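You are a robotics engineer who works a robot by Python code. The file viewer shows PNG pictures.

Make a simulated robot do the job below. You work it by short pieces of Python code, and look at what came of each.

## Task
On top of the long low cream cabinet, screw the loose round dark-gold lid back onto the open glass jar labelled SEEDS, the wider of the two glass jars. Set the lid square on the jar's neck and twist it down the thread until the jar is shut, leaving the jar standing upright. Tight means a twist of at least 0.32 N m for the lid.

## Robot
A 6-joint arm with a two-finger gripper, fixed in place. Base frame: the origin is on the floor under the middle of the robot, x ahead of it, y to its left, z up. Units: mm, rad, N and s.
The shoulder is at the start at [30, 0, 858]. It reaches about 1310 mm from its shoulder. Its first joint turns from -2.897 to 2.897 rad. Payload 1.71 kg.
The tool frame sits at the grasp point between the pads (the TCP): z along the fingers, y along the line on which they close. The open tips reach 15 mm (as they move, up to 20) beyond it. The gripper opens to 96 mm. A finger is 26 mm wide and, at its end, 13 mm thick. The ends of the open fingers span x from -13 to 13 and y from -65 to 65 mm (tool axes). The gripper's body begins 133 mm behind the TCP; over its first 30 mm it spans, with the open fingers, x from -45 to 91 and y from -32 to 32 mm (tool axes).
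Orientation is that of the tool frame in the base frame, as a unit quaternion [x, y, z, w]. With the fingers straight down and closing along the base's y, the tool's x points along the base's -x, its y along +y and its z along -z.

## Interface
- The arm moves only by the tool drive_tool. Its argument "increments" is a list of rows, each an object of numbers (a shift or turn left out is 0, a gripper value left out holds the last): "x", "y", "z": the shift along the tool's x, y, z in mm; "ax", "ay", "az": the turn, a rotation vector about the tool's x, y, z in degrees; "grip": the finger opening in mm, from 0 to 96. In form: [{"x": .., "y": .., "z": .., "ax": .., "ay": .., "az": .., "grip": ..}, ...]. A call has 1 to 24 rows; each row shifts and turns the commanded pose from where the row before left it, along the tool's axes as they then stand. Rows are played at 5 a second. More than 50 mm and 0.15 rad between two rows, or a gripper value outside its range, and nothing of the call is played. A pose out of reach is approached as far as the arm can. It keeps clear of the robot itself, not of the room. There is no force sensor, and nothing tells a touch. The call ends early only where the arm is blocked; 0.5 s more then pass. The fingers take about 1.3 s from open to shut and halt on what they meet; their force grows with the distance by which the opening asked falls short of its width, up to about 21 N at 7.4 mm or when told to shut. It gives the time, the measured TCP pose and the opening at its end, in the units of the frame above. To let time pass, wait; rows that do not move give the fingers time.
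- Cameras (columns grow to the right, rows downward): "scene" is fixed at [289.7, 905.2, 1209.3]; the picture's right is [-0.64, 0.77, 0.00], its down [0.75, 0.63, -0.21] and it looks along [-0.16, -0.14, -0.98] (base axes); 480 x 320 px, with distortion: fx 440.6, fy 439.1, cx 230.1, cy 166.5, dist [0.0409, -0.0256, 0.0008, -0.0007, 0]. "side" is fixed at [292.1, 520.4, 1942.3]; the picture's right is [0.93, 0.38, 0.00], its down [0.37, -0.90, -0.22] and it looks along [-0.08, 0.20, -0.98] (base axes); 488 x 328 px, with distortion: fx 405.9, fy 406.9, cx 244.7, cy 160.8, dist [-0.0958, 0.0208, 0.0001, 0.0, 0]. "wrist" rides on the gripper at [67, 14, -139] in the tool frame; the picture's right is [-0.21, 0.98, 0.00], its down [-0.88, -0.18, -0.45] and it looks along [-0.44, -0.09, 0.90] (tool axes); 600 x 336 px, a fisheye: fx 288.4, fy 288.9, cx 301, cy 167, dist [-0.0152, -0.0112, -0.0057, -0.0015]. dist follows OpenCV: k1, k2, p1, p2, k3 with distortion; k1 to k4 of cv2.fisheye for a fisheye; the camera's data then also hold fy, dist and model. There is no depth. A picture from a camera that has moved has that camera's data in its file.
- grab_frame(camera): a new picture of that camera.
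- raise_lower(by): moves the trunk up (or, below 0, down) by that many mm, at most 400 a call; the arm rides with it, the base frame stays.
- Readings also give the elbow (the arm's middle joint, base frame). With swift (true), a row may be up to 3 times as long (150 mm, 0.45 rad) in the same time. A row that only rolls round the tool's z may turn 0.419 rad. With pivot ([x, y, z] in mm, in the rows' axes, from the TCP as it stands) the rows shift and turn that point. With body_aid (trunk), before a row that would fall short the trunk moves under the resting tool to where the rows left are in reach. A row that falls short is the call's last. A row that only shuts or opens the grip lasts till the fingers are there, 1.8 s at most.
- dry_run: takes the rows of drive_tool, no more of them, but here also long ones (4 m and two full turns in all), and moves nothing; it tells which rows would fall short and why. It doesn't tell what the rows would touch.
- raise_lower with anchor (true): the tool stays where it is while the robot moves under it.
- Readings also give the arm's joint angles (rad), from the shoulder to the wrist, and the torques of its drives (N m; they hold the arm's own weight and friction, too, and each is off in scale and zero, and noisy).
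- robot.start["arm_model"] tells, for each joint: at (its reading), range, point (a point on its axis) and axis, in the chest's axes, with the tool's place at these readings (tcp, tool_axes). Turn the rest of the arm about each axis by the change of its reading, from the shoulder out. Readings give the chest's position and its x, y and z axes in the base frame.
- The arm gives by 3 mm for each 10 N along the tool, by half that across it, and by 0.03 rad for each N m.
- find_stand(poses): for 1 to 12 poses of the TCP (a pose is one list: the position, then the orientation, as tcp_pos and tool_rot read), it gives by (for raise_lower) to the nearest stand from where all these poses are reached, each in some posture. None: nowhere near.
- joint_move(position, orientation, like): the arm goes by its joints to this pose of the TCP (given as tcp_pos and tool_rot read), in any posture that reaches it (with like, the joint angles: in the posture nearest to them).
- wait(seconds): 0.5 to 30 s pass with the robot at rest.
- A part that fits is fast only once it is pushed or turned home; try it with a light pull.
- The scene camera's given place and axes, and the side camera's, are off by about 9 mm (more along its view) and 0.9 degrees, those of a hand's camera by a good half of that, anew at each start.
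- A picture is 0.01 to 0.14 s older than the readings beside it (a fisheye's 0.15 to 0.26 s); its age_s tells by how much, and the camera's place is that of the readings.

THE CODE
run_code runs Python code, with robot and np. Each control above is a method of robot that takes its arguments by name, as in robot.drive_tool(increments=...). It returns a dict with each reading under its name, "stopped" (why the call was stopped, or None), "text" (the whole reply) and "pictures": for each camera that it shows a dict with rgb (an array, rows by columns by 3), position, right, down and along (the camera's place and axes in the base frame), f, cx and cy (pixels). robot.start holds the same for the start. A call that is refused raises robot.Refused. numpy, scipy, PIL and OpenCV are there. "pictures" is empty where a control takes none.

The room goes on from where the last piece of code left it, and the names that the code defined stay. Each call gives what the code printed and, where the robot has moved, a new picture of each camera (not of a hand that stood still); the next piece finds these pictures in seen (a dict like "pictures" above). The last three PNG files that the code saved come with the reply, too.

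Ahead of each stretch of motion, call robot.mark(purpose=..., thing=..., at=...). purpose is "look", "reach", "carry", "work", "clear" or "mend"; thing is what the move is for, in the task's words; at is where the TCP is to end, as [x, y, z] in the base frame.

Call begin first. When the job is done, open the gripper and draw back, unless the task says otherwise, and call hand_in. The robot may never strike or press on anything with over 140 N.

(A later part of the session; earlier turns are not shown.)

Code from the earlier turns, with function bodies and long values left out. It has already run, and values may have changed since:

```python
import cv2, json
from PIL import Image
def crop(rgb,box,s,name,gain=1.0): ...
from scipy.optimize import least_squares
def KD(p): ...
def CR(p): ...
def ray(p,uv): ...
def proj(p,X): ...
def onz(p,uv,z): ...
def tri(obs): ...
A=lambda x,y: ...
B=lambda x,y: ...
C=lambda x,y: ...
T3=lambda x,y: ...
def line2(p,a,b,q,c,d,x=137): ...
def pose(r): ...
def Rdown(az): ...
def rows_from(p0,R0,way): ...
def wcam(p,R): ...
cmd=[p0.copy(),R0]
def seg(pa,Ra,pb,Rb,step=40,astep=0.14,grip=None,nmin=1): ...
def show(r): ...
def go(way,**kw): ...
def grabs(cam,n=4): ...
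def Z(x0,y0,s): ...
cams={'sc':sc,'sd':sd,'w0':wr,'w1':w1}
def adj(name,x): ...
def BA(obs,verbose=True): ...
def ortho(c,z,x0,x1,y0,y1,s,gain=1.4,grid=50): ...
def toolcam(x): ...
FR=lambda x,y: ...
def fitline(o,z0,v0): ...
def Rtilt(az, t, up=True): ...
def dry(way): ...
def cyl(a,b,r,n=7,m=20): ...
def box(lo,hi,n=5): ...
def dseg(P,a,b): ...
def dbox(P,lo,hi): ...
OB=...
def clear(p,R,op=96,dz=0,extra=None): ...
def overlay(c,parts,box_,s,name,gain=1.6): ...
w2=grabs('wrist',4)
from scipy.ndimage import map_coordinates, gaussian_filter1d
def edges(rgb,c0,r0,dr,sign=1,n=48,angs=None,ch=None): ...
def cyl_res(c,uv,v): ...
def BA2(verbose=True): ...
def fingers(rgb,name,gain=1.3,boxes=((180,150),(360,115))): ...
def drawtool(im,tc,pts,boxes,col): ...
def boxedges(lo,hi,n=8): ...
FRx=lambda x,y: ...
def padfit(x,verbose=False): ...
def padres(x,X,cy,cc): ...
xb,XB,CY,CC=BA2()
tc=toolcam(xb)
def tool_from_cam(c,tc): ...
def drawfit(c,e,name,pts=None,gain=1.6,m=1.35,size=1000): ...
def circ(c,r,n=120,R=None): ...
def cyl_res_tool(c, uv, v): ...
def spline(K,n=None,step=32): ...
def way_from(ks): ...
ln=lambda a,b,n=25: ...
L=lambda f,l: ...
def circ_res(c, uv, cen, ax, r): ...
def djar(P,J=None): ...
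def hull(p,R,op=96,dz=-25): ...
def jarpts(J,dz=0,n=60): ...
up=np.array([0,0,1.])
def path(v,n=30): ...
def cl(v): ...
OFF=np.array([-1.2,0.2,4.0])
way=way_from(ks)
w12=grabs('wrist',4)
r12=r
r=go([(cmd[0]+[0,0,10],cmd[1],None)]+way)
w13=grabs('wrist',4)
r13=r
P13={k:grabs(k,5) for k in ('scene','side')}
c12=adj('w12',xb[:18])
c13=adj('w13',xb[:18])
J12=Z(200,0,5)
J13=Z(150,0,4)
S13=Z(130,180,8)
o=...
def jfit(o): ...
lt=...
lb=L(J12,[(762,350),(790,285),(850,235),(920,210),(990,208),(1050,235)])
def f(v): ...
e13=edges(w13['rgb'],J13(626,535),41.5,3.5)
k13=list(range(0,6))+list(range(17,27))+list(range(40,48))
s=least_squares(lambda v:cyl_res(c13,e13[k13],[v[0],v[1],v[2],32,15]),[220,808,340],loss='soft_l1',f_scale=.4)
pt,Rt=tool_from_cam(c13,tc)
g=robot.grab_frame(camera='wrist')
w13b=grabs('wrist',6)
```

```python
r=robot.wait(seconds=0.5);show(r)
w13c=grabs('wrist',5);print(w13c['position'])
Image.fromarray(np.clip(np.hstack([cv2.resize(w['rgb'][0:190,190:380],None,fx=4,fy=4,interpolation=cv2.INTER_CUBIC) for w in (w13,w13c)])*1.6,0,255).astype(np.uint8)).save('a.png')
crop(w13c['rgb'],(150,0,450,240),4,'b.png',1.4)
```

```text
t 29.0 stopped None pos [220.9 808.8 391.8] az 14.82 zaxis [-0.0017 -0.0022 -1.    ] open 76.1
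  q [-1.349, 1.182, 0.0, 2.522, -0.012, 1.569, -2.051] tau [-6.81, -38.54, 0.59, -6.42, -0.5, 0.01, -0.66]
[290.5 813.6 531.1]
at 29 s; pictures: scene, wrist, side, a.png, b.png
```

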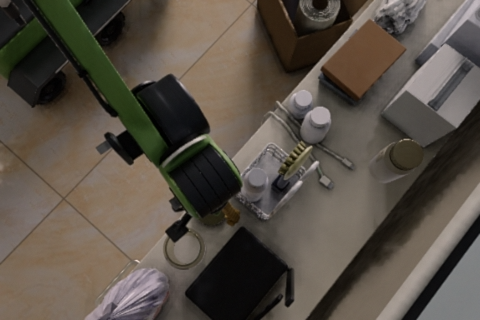

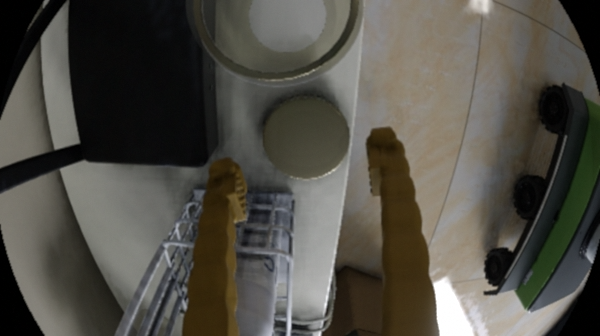

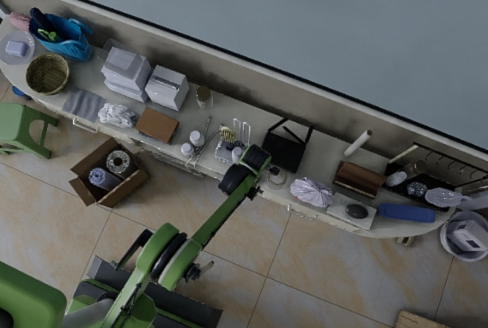

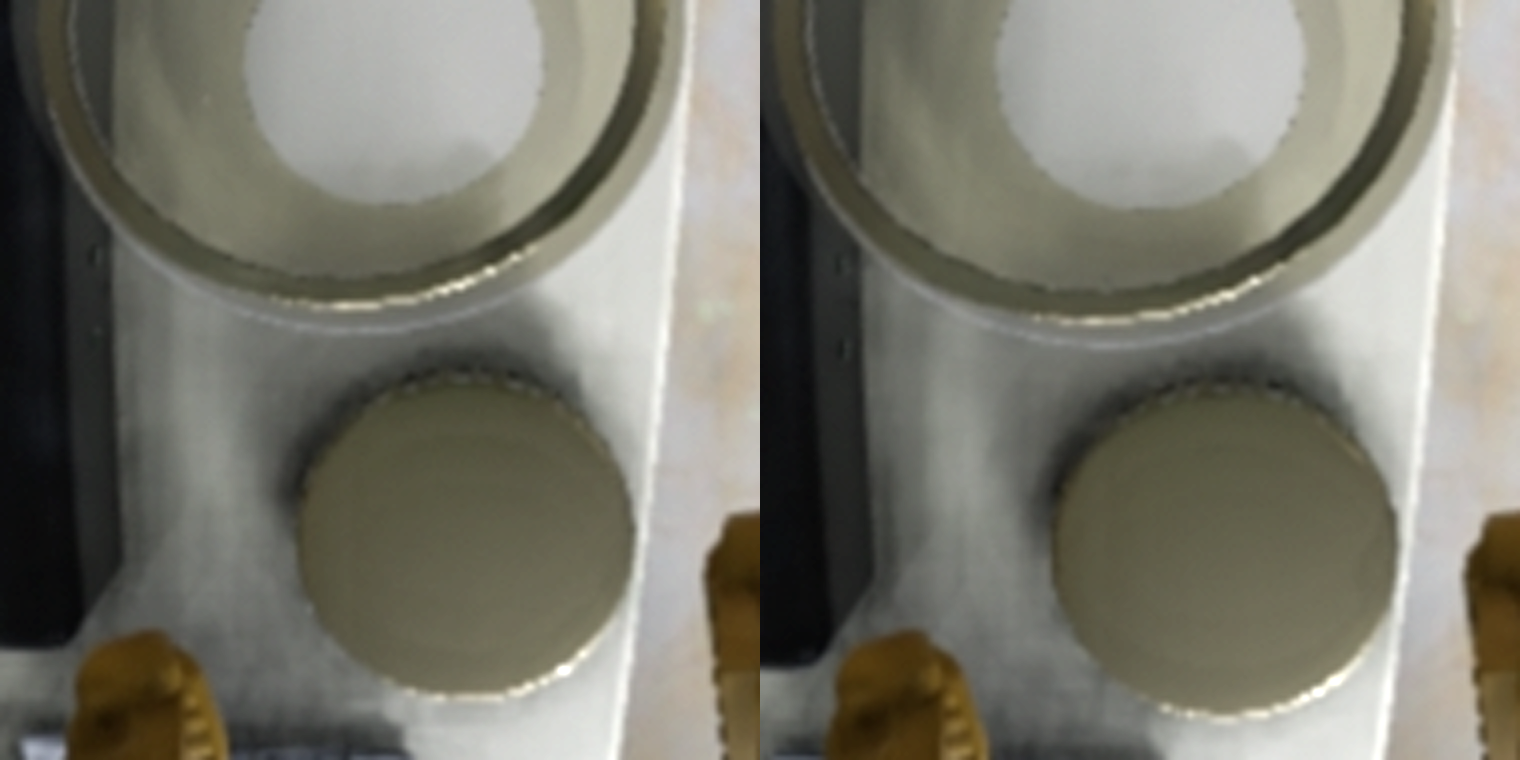

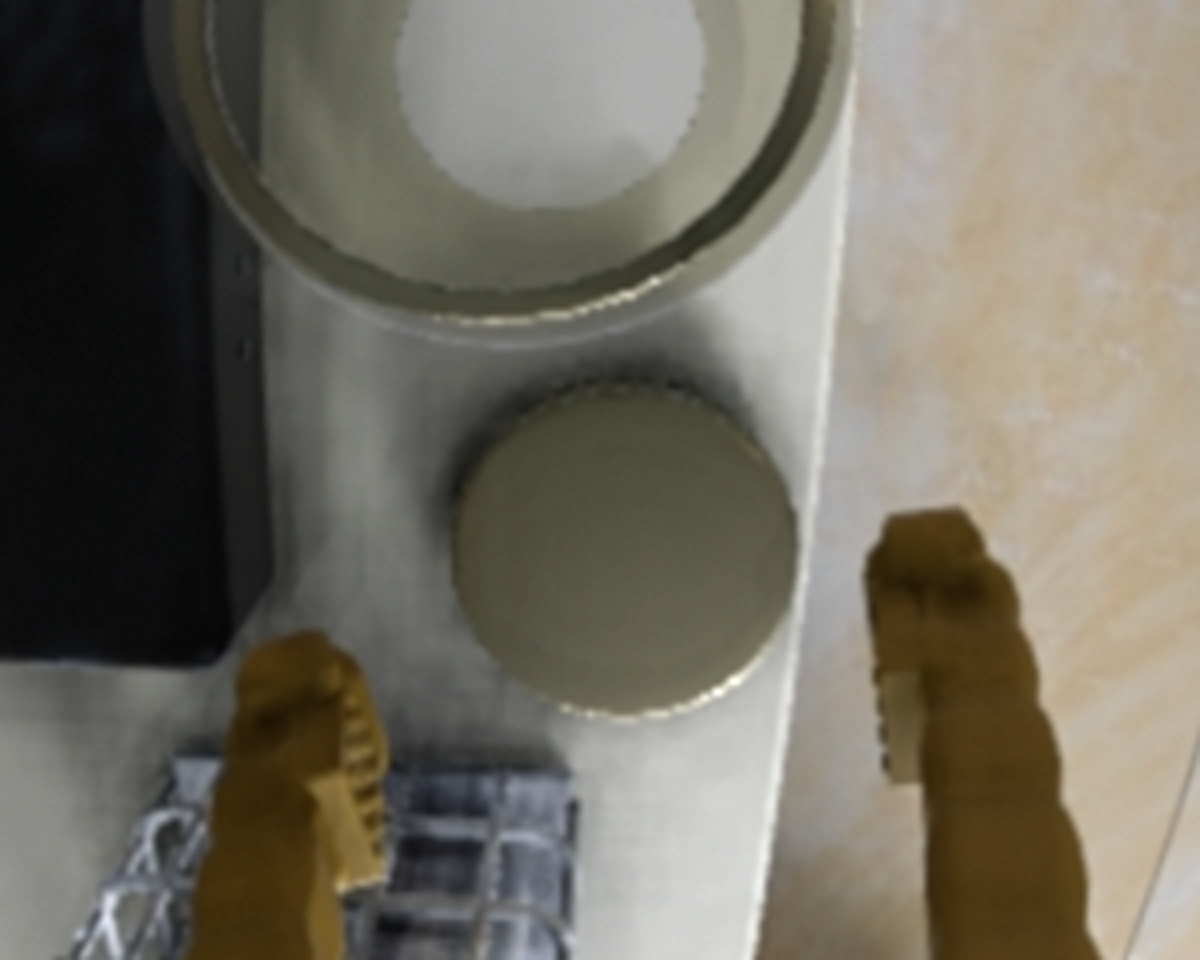

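```python
cams['w13']=w13c;c13=adj('w13',xb[:18]);CC['w13']=c13
o['w13']={'ring':L(J13,[(192,40),(205,115),(248,195),(320,258),(410,297),(500,307),(590,295),(685,250),(760,175),(803,95),(818,15)]),
 'floor':L(J13,[(398,60),(413,130),(465,188),(540,209),(620,192),(683,142),(706,65)])}
for k in ('w12','w13'): print(k,jfit({k:o[k]}))
print('all',jfit(o))
e13=edges(w13c['rgb'],J13(625,548),42.5,3.5);k13=list(range(0,5))+list(range(16,26))+list(range(41,48))
e13b=L(J13,[(560,706),(620,719),(680,712),(740,680)])
s=least_squares(lambda v:cyl_res(c13,np.r_[e13[k13],e13b],[v[0],v[1],v[2],32,15]),[220,808,340],loss='soft_l1',f_scale=.4);print('lid w13',s.x.round(1),s.fun.round(1))
pt,Rt=tool_from_cam(c13,tc);print('tcp',pt.round(1),'lid in tool',Rt.inv().apply(s.x-pt).round(1));LID=s.x
for z in (336,338,340):
    s=least_squares(lambda v:cyl_res(c13,np.r_[e13[k13],e13b],[v[0],v[1],z,v[2],15]),[220,808,32],loss='soft_l1',f_scale=.4);print(z,s.x.round(2),Rt.inv().apply(np.r_[s.x[:2],z]-pt).round(1))
drawfit(c13,e13,'a.png',proj(c13,circ(LID-[0,0,1],32)))
```

```text
w12 (array([308.81, 827.51, 325.13,  30.56]), np.float64(0.86))
w13 (array([308.93, 825.62, 322.78,  30.81]), np.float64(0.47))
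all (array([309.32, 825.72, 326.11,  30.41]), np.float64(1.01))
lid w13 [220.1 807.9 339.1] [-0.1 -0.4 -0.1 -0.4 -1.  -1.2 -0.5  0.5 -0.3  0.2 -0.5 -0.2 -0.  -0.2
  0.6  0.3  1.1 -0.5  0.1  0.5 -0.1 -0.2  0.4  1.   1.4  1.1]
tcp [221.9 810.  392.2] lid in tool [-2.2  1.6 53.1]
336 [218.85 807.76  32.51] [-3.4  1.4 56.3]
338 [219.62 807.83  32.19] [-2.6  1.5 54.2]
340 [220.39 807.9   31.86] [-1.8  1.7 52.2]
at 29 s; pictures: a.png
```

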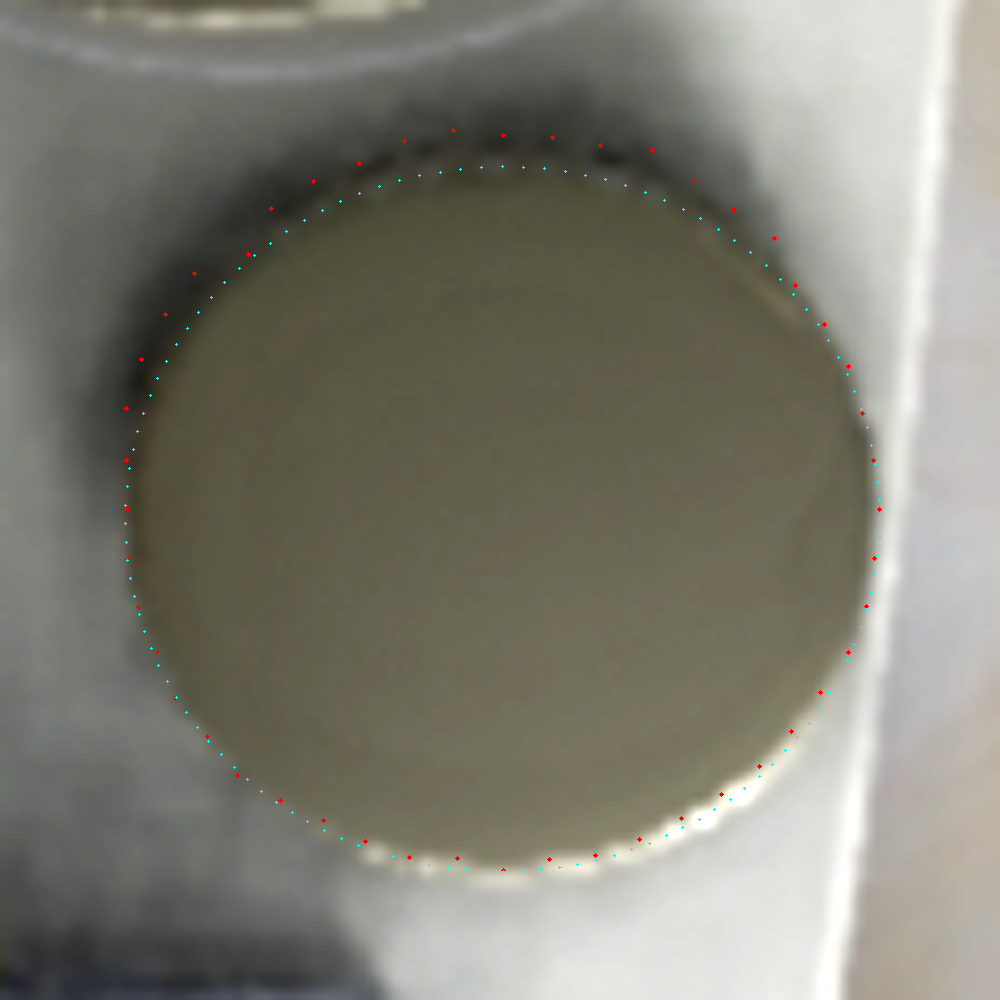

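```python
RL=cmd[1]; G2=cmd[0]+RL.apply([-2.0,1.3,46.0])
robot.mark(purpose='reach',thing='dark-gold lid',at=(G2+OFF).round(0).tolist())
a=cmd[0].copy()
r=go([(a+(G2-a)*s,RL,None) for s in (.5,.87,1)]);print('offset',pose(r)[0]-cmd[0])
assert r['stopped'] is None and r['joint torques'][1]<-36
r=go([(G2,RL,54)]);r14=r
w14=grabs('wrist',5)
e14=edges(w14['rgb'],(303.5,160),53.5,4.5,n=72)
tcw=dict(tc);tcw['rgb']=w14['rgb']
k14=list(range(3,30))+list(range(50,68))
s=least_squares(lambda v:cyl_res_tool(tcw,e14[k14],[v[0],v[1],v[2],32,v[3]]),[0,0,6,15],loss='soft_l1',f_scale=.4);print(s.x.round(2),s.fun.round(1))
v=s.x;drawfit(tcw,e14,'a.png',proj(tcw,np.r_[circ([v[0],v[1],v[2]+1],32),circ([v[0],v[1],v[2]+v[3]],32)]))
```

```text
t 30.0 stopped None pos [219.1 807.3 345.9] az 14.82 zaxis [-0.0017 -0.0022 -1.    ] open 76.1
  q [-1.351, 1.258, 0.0, 2.56, -0.012, 1.569, -2.049] tau [-6.65, -38.64, 0.69, -6.13, -0.5, 0.16, -0.64]
offset [-1.00461311  0.77334166  3.9       ]
t 31.0 stopped None pos [218.3 808.1 346.2] az 14.82 zaxis [ 0.0037  0.0025 -1.    ] open 63.1
  q [-1.353, 1.257, 0.0, 2.564, -0.017, 1.562, -2.046] tau [-6.44, -38.82, 0.71, -5.8, -0.59, -0.02, -0.66]
[ 1.16 -0.52  7.41 12.63] [-0.4 -0.4 -0.1 -0.3 -0.1 -0.3 -0.2 -0.1  0.   0.3  0.1  0.2  0.4  0.8
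  0.4  0.2  0.1  0.4 -0.2 -0.4 -0.6 -0.5 -0.5  0.6 -0.   0.2 -0.1 -0.3
 -0.2  0.1 -0.1 -0.2 -0.1  1.2  0.6 -0.1  0.6  2.5 -4.2  3.3 -3.9 -4.5
 -0.1  4.2  4.5]
at 31 s; pictures: scene, wrist, side, a.png
```

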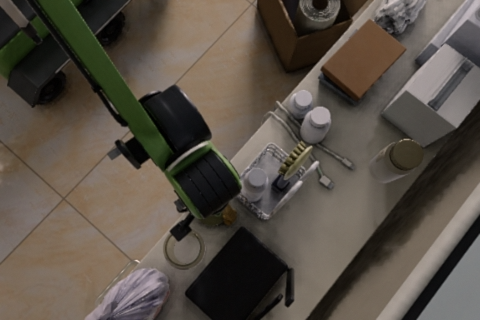

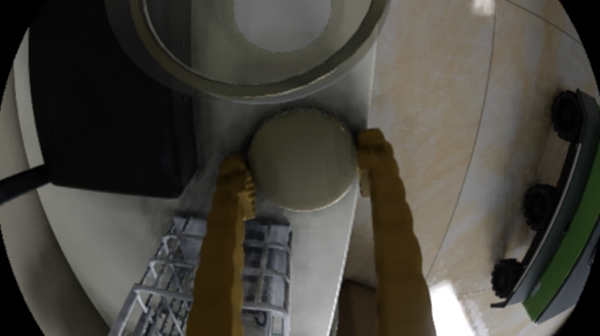

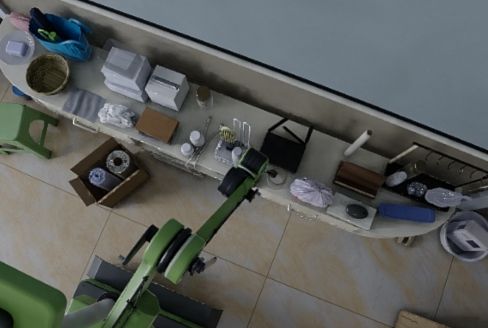

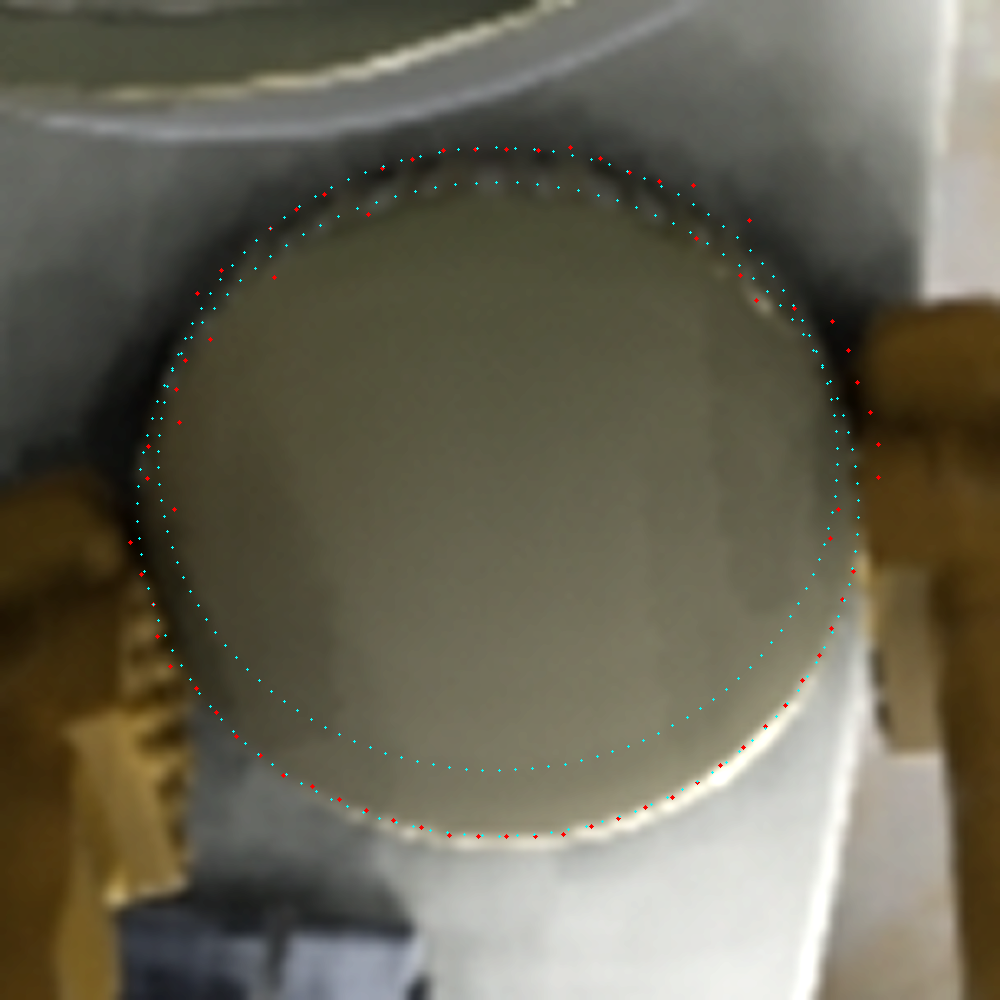

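```python
JAR=np.array([309.2,826.0]);OB.pop('lid',None)
OFF=np.array([-0.9,0.7,3.8])
G=cmd[0]+OFF
K=[[*G,15,0,0],[G[0]+1,G[1],400,19,0,0],[226,809,455,30,0,0],[255,816,476,42,0,0],[295,823.5,474,54,0,0],[*JAR,467,58,0,0]]
ks=spline(K,10)
heldL=cyl([0,0,-23],[0,0,-7],32,3,24)
for k in ks: print(k[:4].round(0),clear(k[:3],Rdown(k[3]),64,-25,extra=heldL+k[:3]))
way=[(k[:3]-OFF,Rdown(k[3]),None) for k in ks]
print(dry(way))
robot.mark(purpose='carry',thing='dark-gold lid',at=[309,826,451])
r=go(way+[way[-1]]);print('offset',pose(r)[0]-cmd[0]);print(r['text']);r15=r
w15=grabs('wrist',5);cams['w15']=w15
crop(w15['rgb'],(220,40,390,230),6.5,'a.png',1.7)
```

```text
[220. 807. 375.  17.] (np.float64(147.3), [(17.0, 'basket', 'held'), (22.0, 'basket', 'fing'), (22.1, 'router', 'fing')])
[220. 807. 400.  19.] (np.float64(163.4), [(17.7, 'basket', 'held'), (21.0, 'basket', 'fing'), (24.0, 'bottle', 'fing')])
[221. 808. 424.  22.] (np.float64(175.8), [(19.1, 'basket', 'held'), (22.6, 'basket', 'fing'), (22.7, 'bottle', 'fing')])
[224. 808. 445.  27.] (np.float64(184.6), [(20.5, 'jar', 'held'), (22.1, 'bottle', 'fing'), (31.6, 'basket', 'held')])
[228. 810. 460.  32.] (np.float64(188.7), [(19.0, 'jar', 'held'), (26.1, 'bottle', 'fing'), (30.1, 'jar', 'fing')])
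[241. 813. 472.  37.] (np.float64(187.1), [(10.3, 'jar', 'held'), (20.1, 'jar', 'fing'), (39.8, 'bottle', 'fing')])
[257. 817. 476.  43.] (np.float64(181.0), [(14.7, 'jar', 'held'), (19.9, 'jar', 'fing'), (53.7, 'bottle', 'fing')])
[274. 820. 476.  48.] (np.float64(173.0), [(14.2, 'jar', 'held'), (19.4, 'jar', 'fing'), (67.2, 'bottle', 'fing')])
[292. 823. 474.  53.] (np.float64(164.2), [(13.0, 'jar', 'held'), (18.2, 'jar', 'fing'), (65.6, 'bag', 'fing')])
[309. 826. 467.  58.] (np.float64(153.4), [(5.7, 'jar', 'held'), (10.9, 'jar', 'fing'), (46.1, 'bag', 'fing')])
every row is in reach
t 33.5 stopped None pos [309.5 825.4 467.3] az 58.05 zaxis [ 0.0051  0.0074 -1.    ] open 63.1
  q [-1.257, 1.108, 0.0, 2.375, -0.019, 1.56, -2.896] tau [-6.68, -39.12, 0.46, -7.6, -0.65, -0.02, -0.65]
offset [-0.6  0.1  4.1]
time: 33.5
tcp_pos: [309.5, 825.4, 467.3]
tool_rot: [0.874, 0.485, 0.004, -0.002]
opening: 63.1
joint angles: [-1.257, 1.108, 0.0, 2.375, -0.019, 1.56, -2.896]
joint torques: [-6.68, -39.12, 0.46, -7.6, -0.65, -0.02, -0.65]
elbow: [167.8, 425.2, 1057.0]
joints allow a turn about the tool's z of: [5.76, 0.0]
trunk travel left (down, up): [0.0, 390.0]
chest position: [12.7, 0.3, 833.8]
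chest axes: [[0.9999, 0.0, -0.0155], [0.0, 1.0, -0.0003], [0.0155, 0.0003, 0.9999]]
at 34 s; pictures: scene, wrist, side, a.png
```

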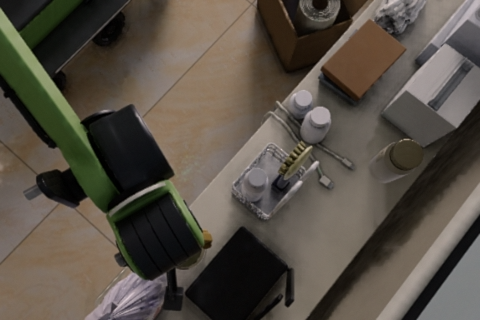

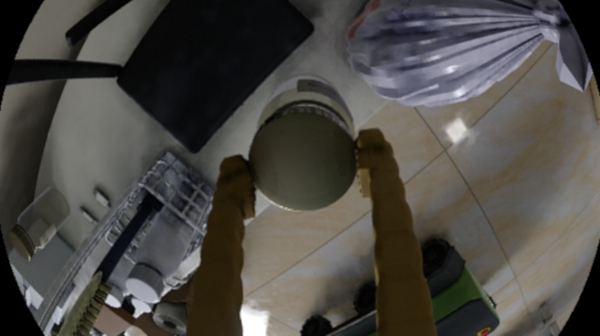

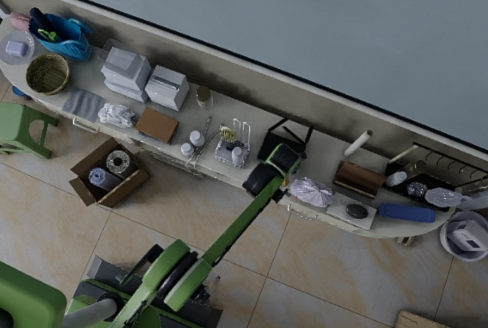

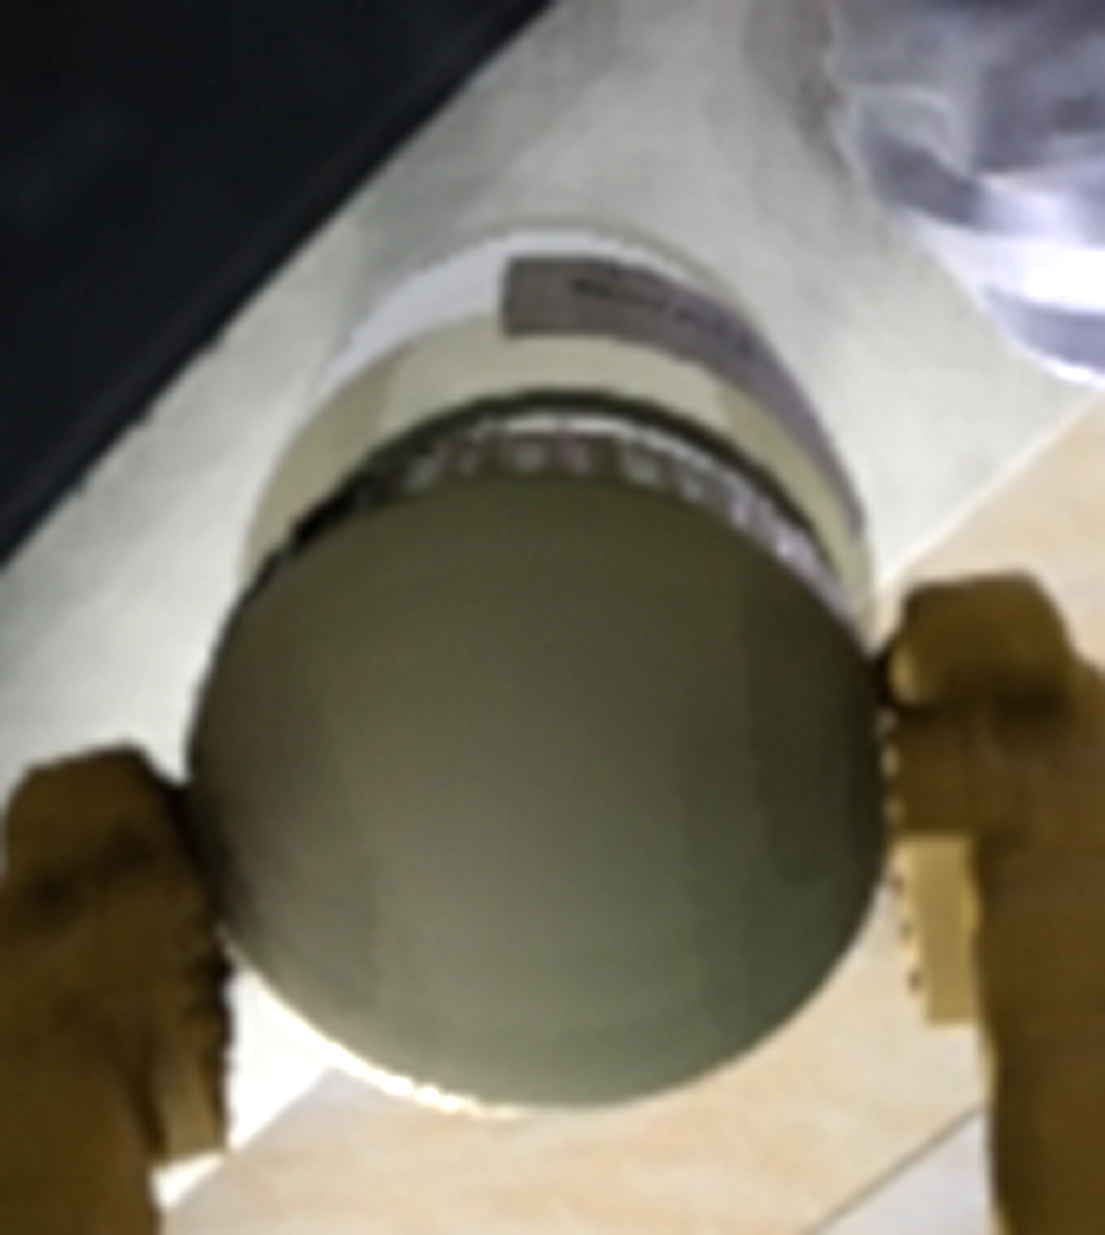

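```python
c15=adj('w15',xb[:18]);CC['w15']=c15;J15=Z(220,40,6.5)
pt,Rt=tool_from_cam(c15,tc);print('tcp',pt.round(1),Rt.apply([0,0,1]).round(4))
g=w15['rgb'].astype(float).mean(2)
# dark line of the ring, column by column
rp=[]
for xx,yy in [(400,442),(440,422),(480,408),(520,402),(560,400),(600,403),(640,412),(680,428),(720,452),(760,483),(800,527)]:
    u,v=J15(xx,yy);vs=np.arange(v-2,v+2,.05);pr=map_coordinates(g,[vs,np.full_like(vs,u)],order=3);rp.append((u,vs[pr.argmin()]))
rp=np.array(rp)
for z in (420.5,422.4,424):
    s=least_squares(lambda v:circ_res(c15,rp,np.array([v[0],v[1],z]),up,30.4),[309,826],loss='soft_l1',f_scale=.3);print('ring z',z,s.x.round(2),s.fun.round(1))
    if z==422.4: RC=np.r_[s.x,z]
body=L(J15,[(245,570),(275,480),(320,385),(370,305),(450,243),(540,217),(630,232),(720,285),(790,385),(850,490),(872,570)])
s=least_squares(lambda v:cyl_res(c15,body,[v[0],v[1],413,v[2],85]),[309,826,34.5],loss='soft_l1',f_scale=.5);print('body',s.x.round(2),s.fun.round(1))
tcw=dict(tc);tcw['rgb']=w15['rgb']
lo=L(J15,[(187,770),(197,690),(235,600),(440,436),(480,430),(560,425),(620,433),(680,455),(730,482),(780,528),(887,800),(860,905),(800,990),(720,1060),(640,1098),(560,1110),(480,1108),(400,1088),(320,1045)])
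s=least_squares(lambda v:cyl_res_tool(tcw,lo,[v[0],v[1],v[2],32,v[3]]),[0,0,7,15],loss='soft_l1',f_scale=.4);print('lid',s.x.round(2),s.fun.round(1));LV=s.x
lb_=pt+Rt.apply([LV[0],LV[1],LV[2]+LV[3]]);print('lid bottom centre',lb_.round(2))
overlay(c15,{'ring':circ(RC,30.4),'lid':pt+Rt.apply(np.r_[circ([LV[0],LV[1],LV[2]+1],32),circ([LV[0],LV[1],LV[2]+LV[3]],32)]),'body':np.r_[circ([*RC[:2],412],34.5),circ([*RC[:2],330],34.5)]},(235,60,375,220),7.5,'a.png')
c=dict(CC['sc']);c['rgb']=grabs('scene',3)['rgb'];overlay(c,{'jar':circ([*JAR,422.4],30.4,40)},(140,205,230,295),10,'b.png',2)
```

```text
tcp [309.1 826.7 467. ] [ 0.0057  0.0056 -1.    ]
ring z 420.5 [309.52 824.62] [-0.  -0.1  0.5 -0.   0.1  0.2 -0.5 -0.2 -0.3  0.1  0.6]
ring z 422.4 [309.76 824.96] [-0.1 -0.1  0.5  0.   0.1  0.2 -0.4 -0.2 -0.3  0.   0.5]
ring z 424 [309.96 825.25] [-0.1 -0.1  0.5  0.   0.2  0.3 -0.4 -0.2 -0.3 -0.   0.4]
body [310.55 825.44  36.15] [-0.1  0.2  0.4 -0.3 -0.4  0.3 -0.3  0.2  0.4  0.1 -0.6]
lid [-0.11 -1.23  8.48 17.74] [-1.   0.1  0.2 -0.1 -0.5 -0.1  0.2  0.1  0.4  0.1  0.2 -0.4 -1.2 -0.3
  0.5  0.1  0.2  0.2 -0.2]
lid bottom centre [308.11 827.44 440.74]
at 34 s; pictures: a.png, b.png
```

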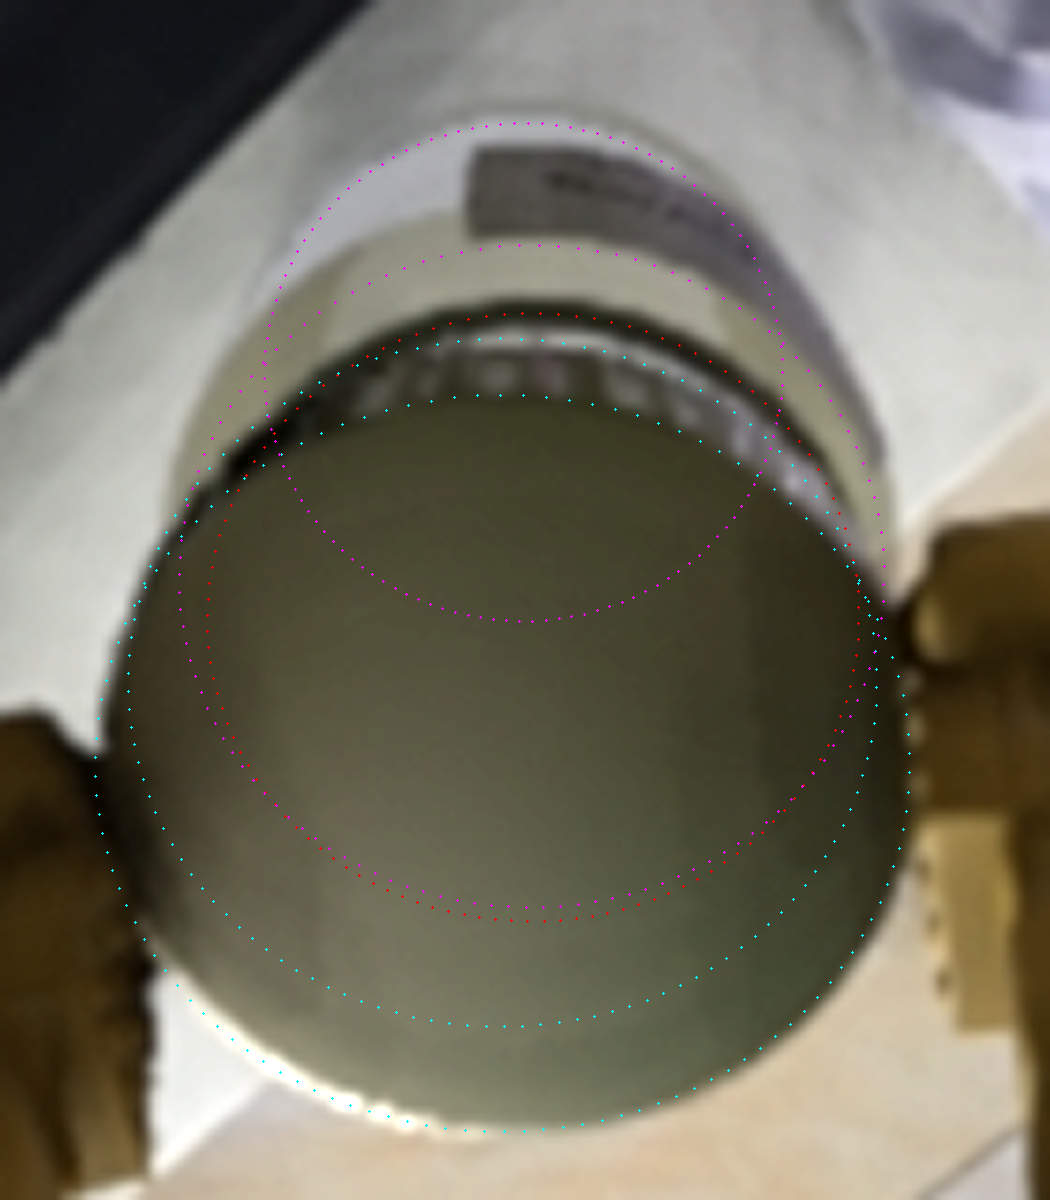

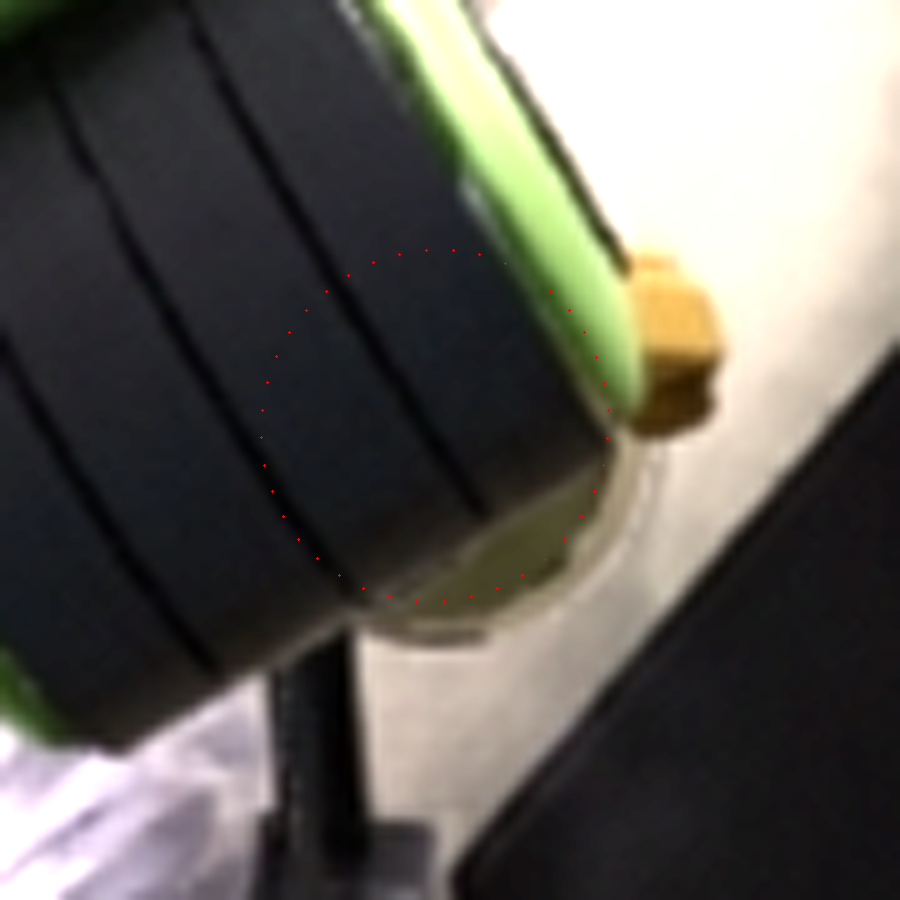

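```python
RS=cmd[1];a=cmd[0].copy();b=a+[1.2,-1.8,0]
robot.mark(purpose='carry',thing='dark-gold lid',at=[310,824,453])
r=go([(b+[0,0,-2],RS,None),(b+[0,0,-5],RS,None),(b+[0,0,-8.5],RS,None),(b+[0,0,-11.5],RS,None),(b+[0,0,-12],RS,None)]);print('offset',pose(r)[0]-cmd[0]);r16=r
w16=grabs('wrist',5)
def two(wa,wb,name='a.png',box=(235,55,375,225),s=5.5,gain=1.8):
    x0,y0,x1,y1=box
    Image.fromarray(np.clip(np.hstack([cv2.resize(w['rgb'][y0:y1,x0:x1],None,fx=s,fy=s,interpolation=cv2.INTER_CUBIC) for w in (wa,wb)])*gain,0,255).astype(np.uint8)).save(name)
two(w15,w16)
```

```text
t 34.7 stopped None pos [310.3 823.9 458.6] az 57.90 zaxis [ 8.0e-04  2.7e-03 -1.0e+00] open 63.1
  q [-1.255, 1.122, 0.0, 2.386, -0.016, 1.562, -2.897] tau [-7.67, -35.78, 0.5, -5.66, -0.54, -0.09, -0.63]
offset [-1.   0.4  7.4]
at 35 s; pictures: scene, wrist, side, a.png
```

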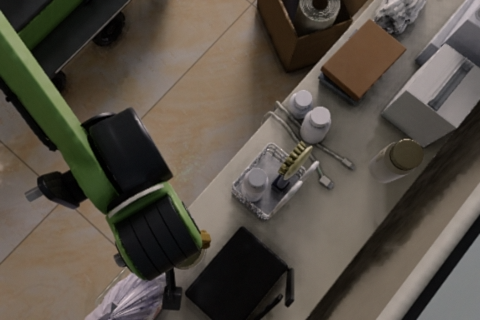

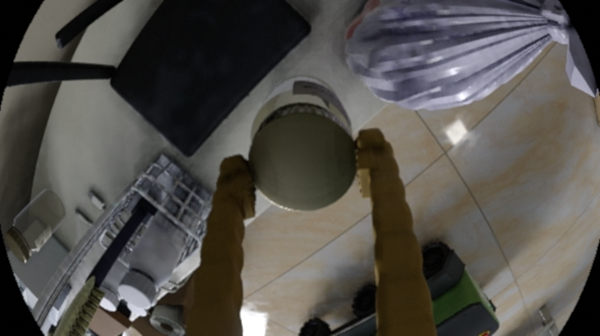

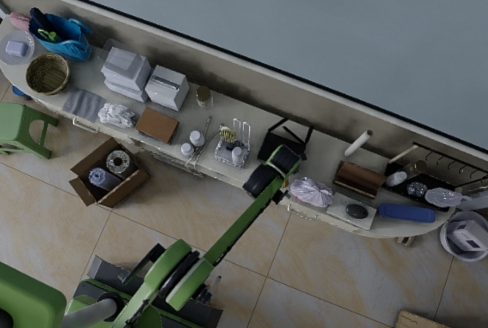

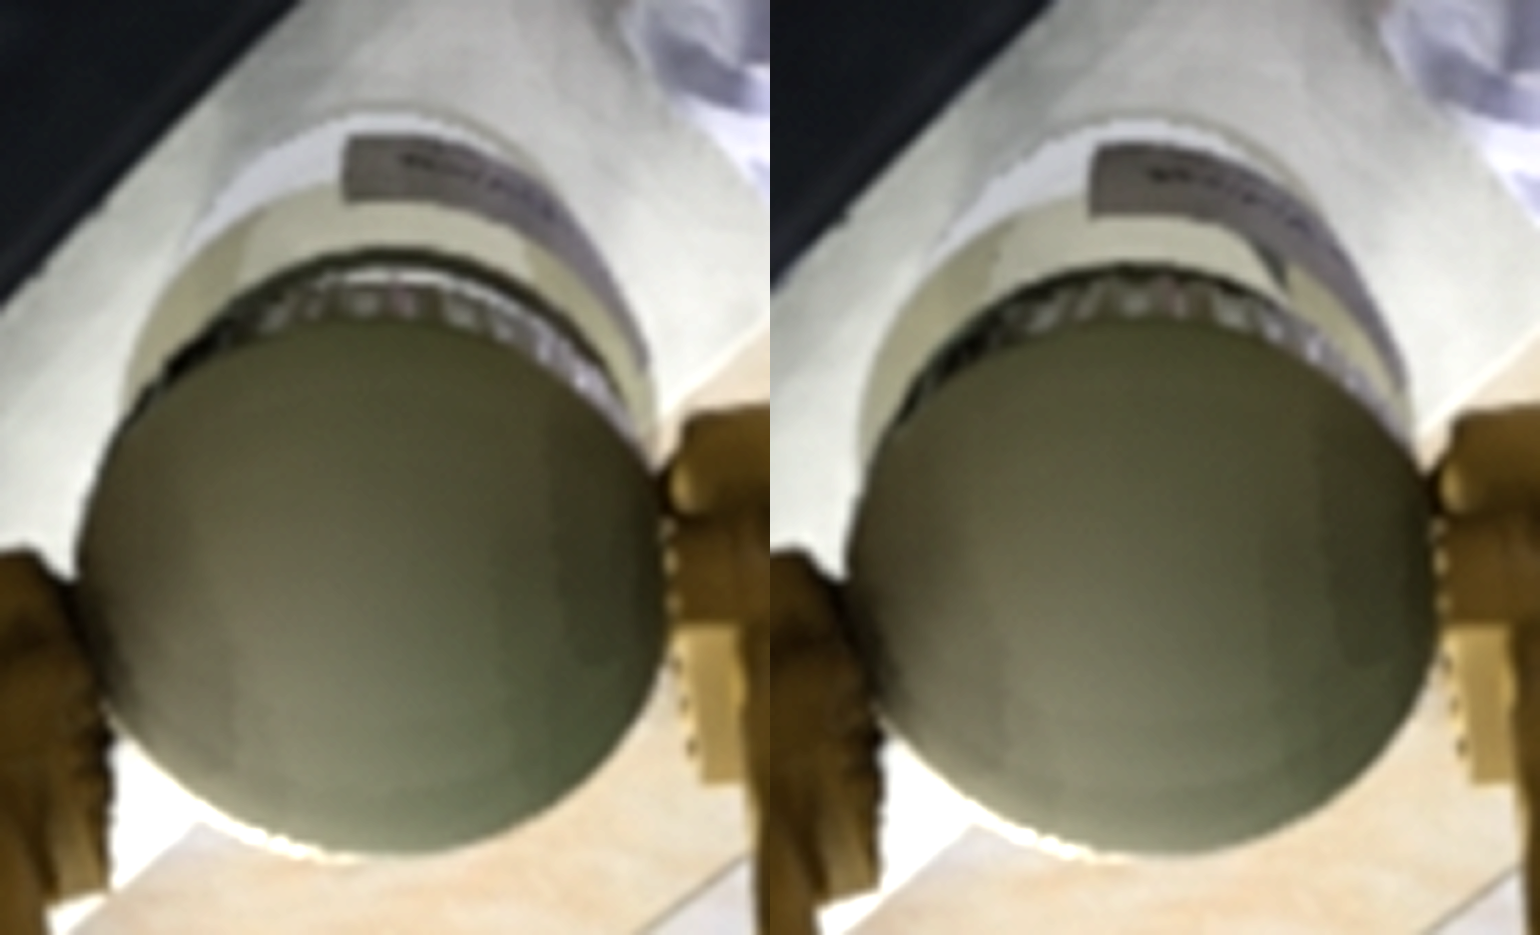

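```python
cams['w16']=w16;c16=adj('w16',xb[:18]);CC['w16']=c16
crop(w16['rgb'],(240,65,368,175),10,'a.png',1.9)
crop(w15['rgb'],(240,65,368,175),10,'b.png',1.9)
crop(grabs('scene',5)['rgb'],(150,220,220,285),14,'c.png',2.0)
```

```text
at 35 s; pictures: a.png, b.png, c.png
```

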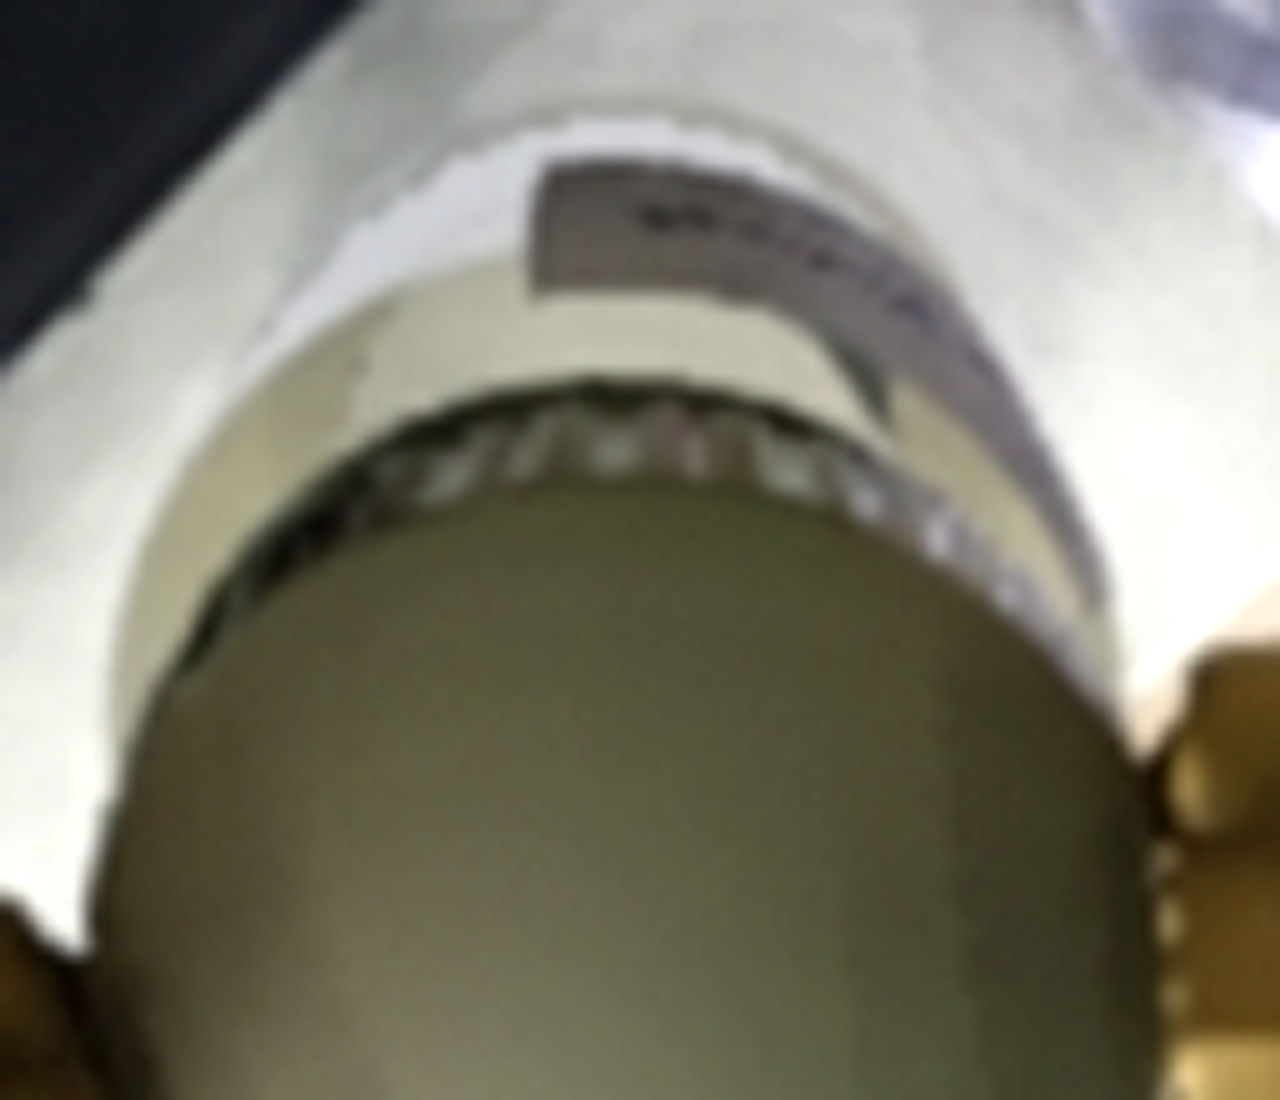

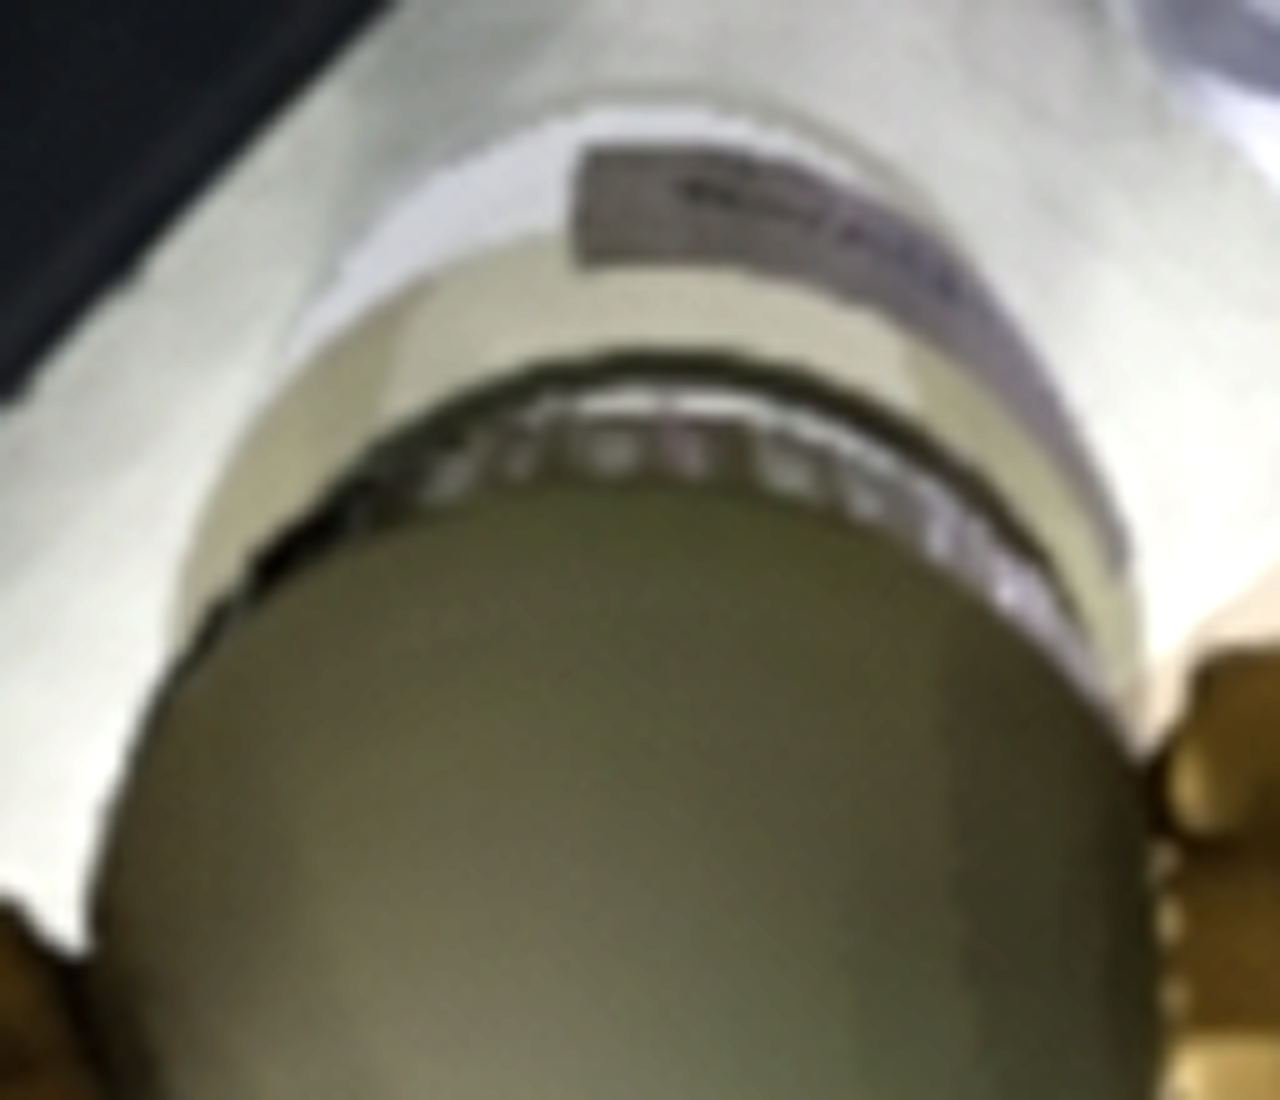

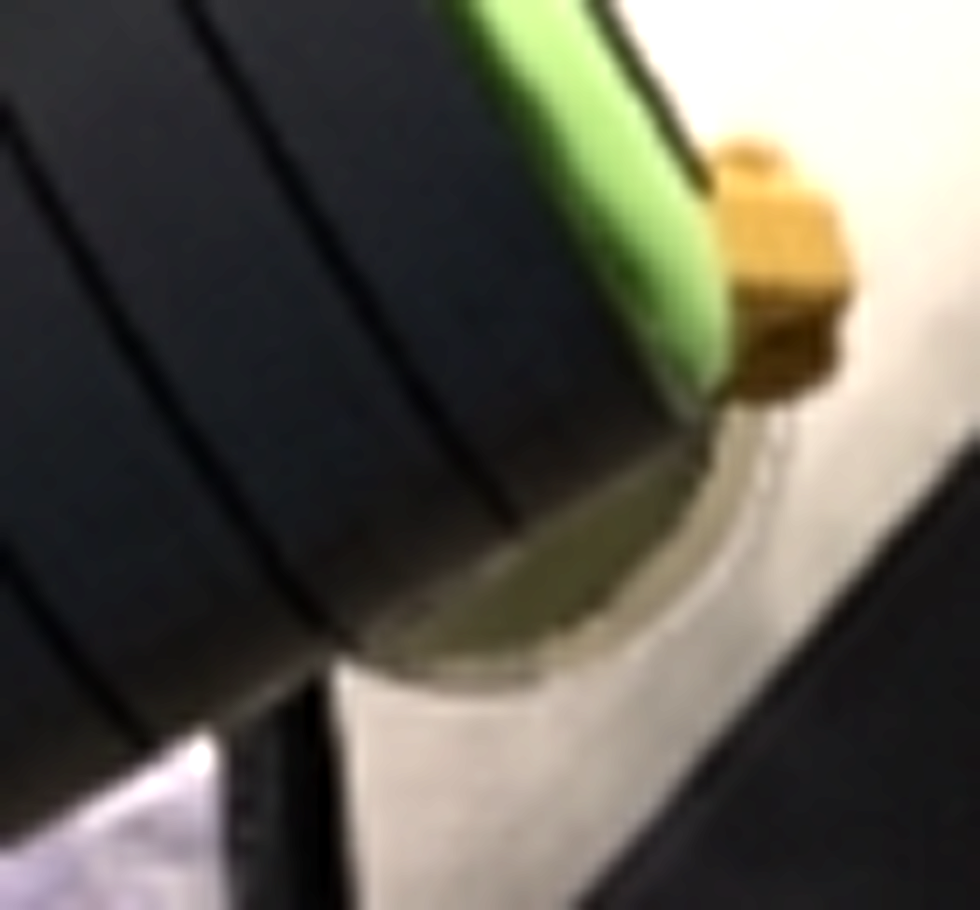

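```python
Q=Z(240,65,10)
ro={'w15':L(Q,[(250,560),(340,482),(430,405),(520,365),(620,348),(720,350),(820,375),(900,415),(980,478),(1060,590)]),
    'w16':L(Q,[(280,525),(340,465),(420,418),(500,392),(600,378),(700,382),(780,402),(850,432)])}
bo={'w15':L(Q,[(170,640),(185,560),(225,470),(285,365),(1145,660),(1135,560),(1095,465),(1030,355),(560,100),(660,85),(780,105),(880,165)]),
    'w16':L(Q,[(112,690),(125,600),(165,500),(225,410),(1120,690),(1108,590),(1070,500),(1010,395),(520,115),(630,98),(750,120),(860,185)])}
lidp=L(Q,[(88,940),(100,830),(135,730),(570,408),(640,405),(720,412),(800,437),(1165,950)])
lo2=np.r_[lidp,lo[-9:]]
s=least_squares(lambda v:cyl_res_tool(tcw,lo2,[v[0],v[1],v[2],32,v[3]]),[0,0,7,15],loss='soft_l1',f_scale=.4);print('lid',s.x.round(2),s.fun.round(1));LV=s.x
for k in ('w15','w16'):
    c=CC[k];pt,Rt=tool_from_cam(c,tc);lb_=pt+Rt.apply([LV[0],LV[1],LV[2]+LV[3]])
    s=least_squares(lambda v:circ_res(c,ro[k],np.array([v[0],v[1],421.8]),up,31.6),[309,826],loss='soft_l1',f_scale=.3)
    s2=least_squares(lambda v:cyl_res(c,bo[k],[v[0],v[1],v[3],v[2],v[3]-329]),[309,826,36,412],loss='soft_l1',f_scale=.5)
    print(k,'tcp',pt.round(1),'lidbottom',lb_.round(1),'ring',s.x.round(1),s.fun.round(1),'body',s2.x.round(1),s2.fun.round(1))
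    print('   ring-lid in tool',Rt.inv().apply(np.r_[s.x,lb_[2]]-lb_).round(1),'body-lid',Rt.inv().apply(np.r_[s2.x[:2],lb_[2]]-lb_).round(1))
```

```text
lid [-0.21 -1.24  8.6  17.16] [-1.  -0.1  0.5 -0.1  0.   0.2 -0.1  0.3  0.3 -0.4 -1.2 -0.3  0.5  0.1
  0.2  0.2 -0.2]
w15 tcp [309.1 826.7 467. ] lidbottom [308.  827.4 441.2] ring [309.4 825.4] [ 1.  -1.2 -0.2  0.1 -0.   0.1  0.1  0.  -0.  -0.1] body [309.8 824.6  37.4 404.1] [ 0.3  0.3 -0.  -0.9 -0.4  0.2  0.1  0.2 -0.4  0.2  0.4 -0.3]
   ring-lid in tool [-0.9  2.2 -0. ] body-lid [-1.4  2.9 -0. ]
w16 tcp [311.2 824.6 458.6] lidbottom [310.1 825.3 432.8] ring [309.9 824.7] [-0.5  0.1  0.2  0.  -0.1  0.1 -0.  -0.1] body [308.8 824.5  37.4 403.5] [ 0.   0.2  0.2 -0.7 -0.3  0.4  0.3 -0.2 -0.2  0.3  0.2 -0.5]
   ring-lid in tool [-0.6  0.1 -0. ] body-lid [-1.3 -0.7 -0. ]
at 35 s; pictures: none, as the robot has not moved
```

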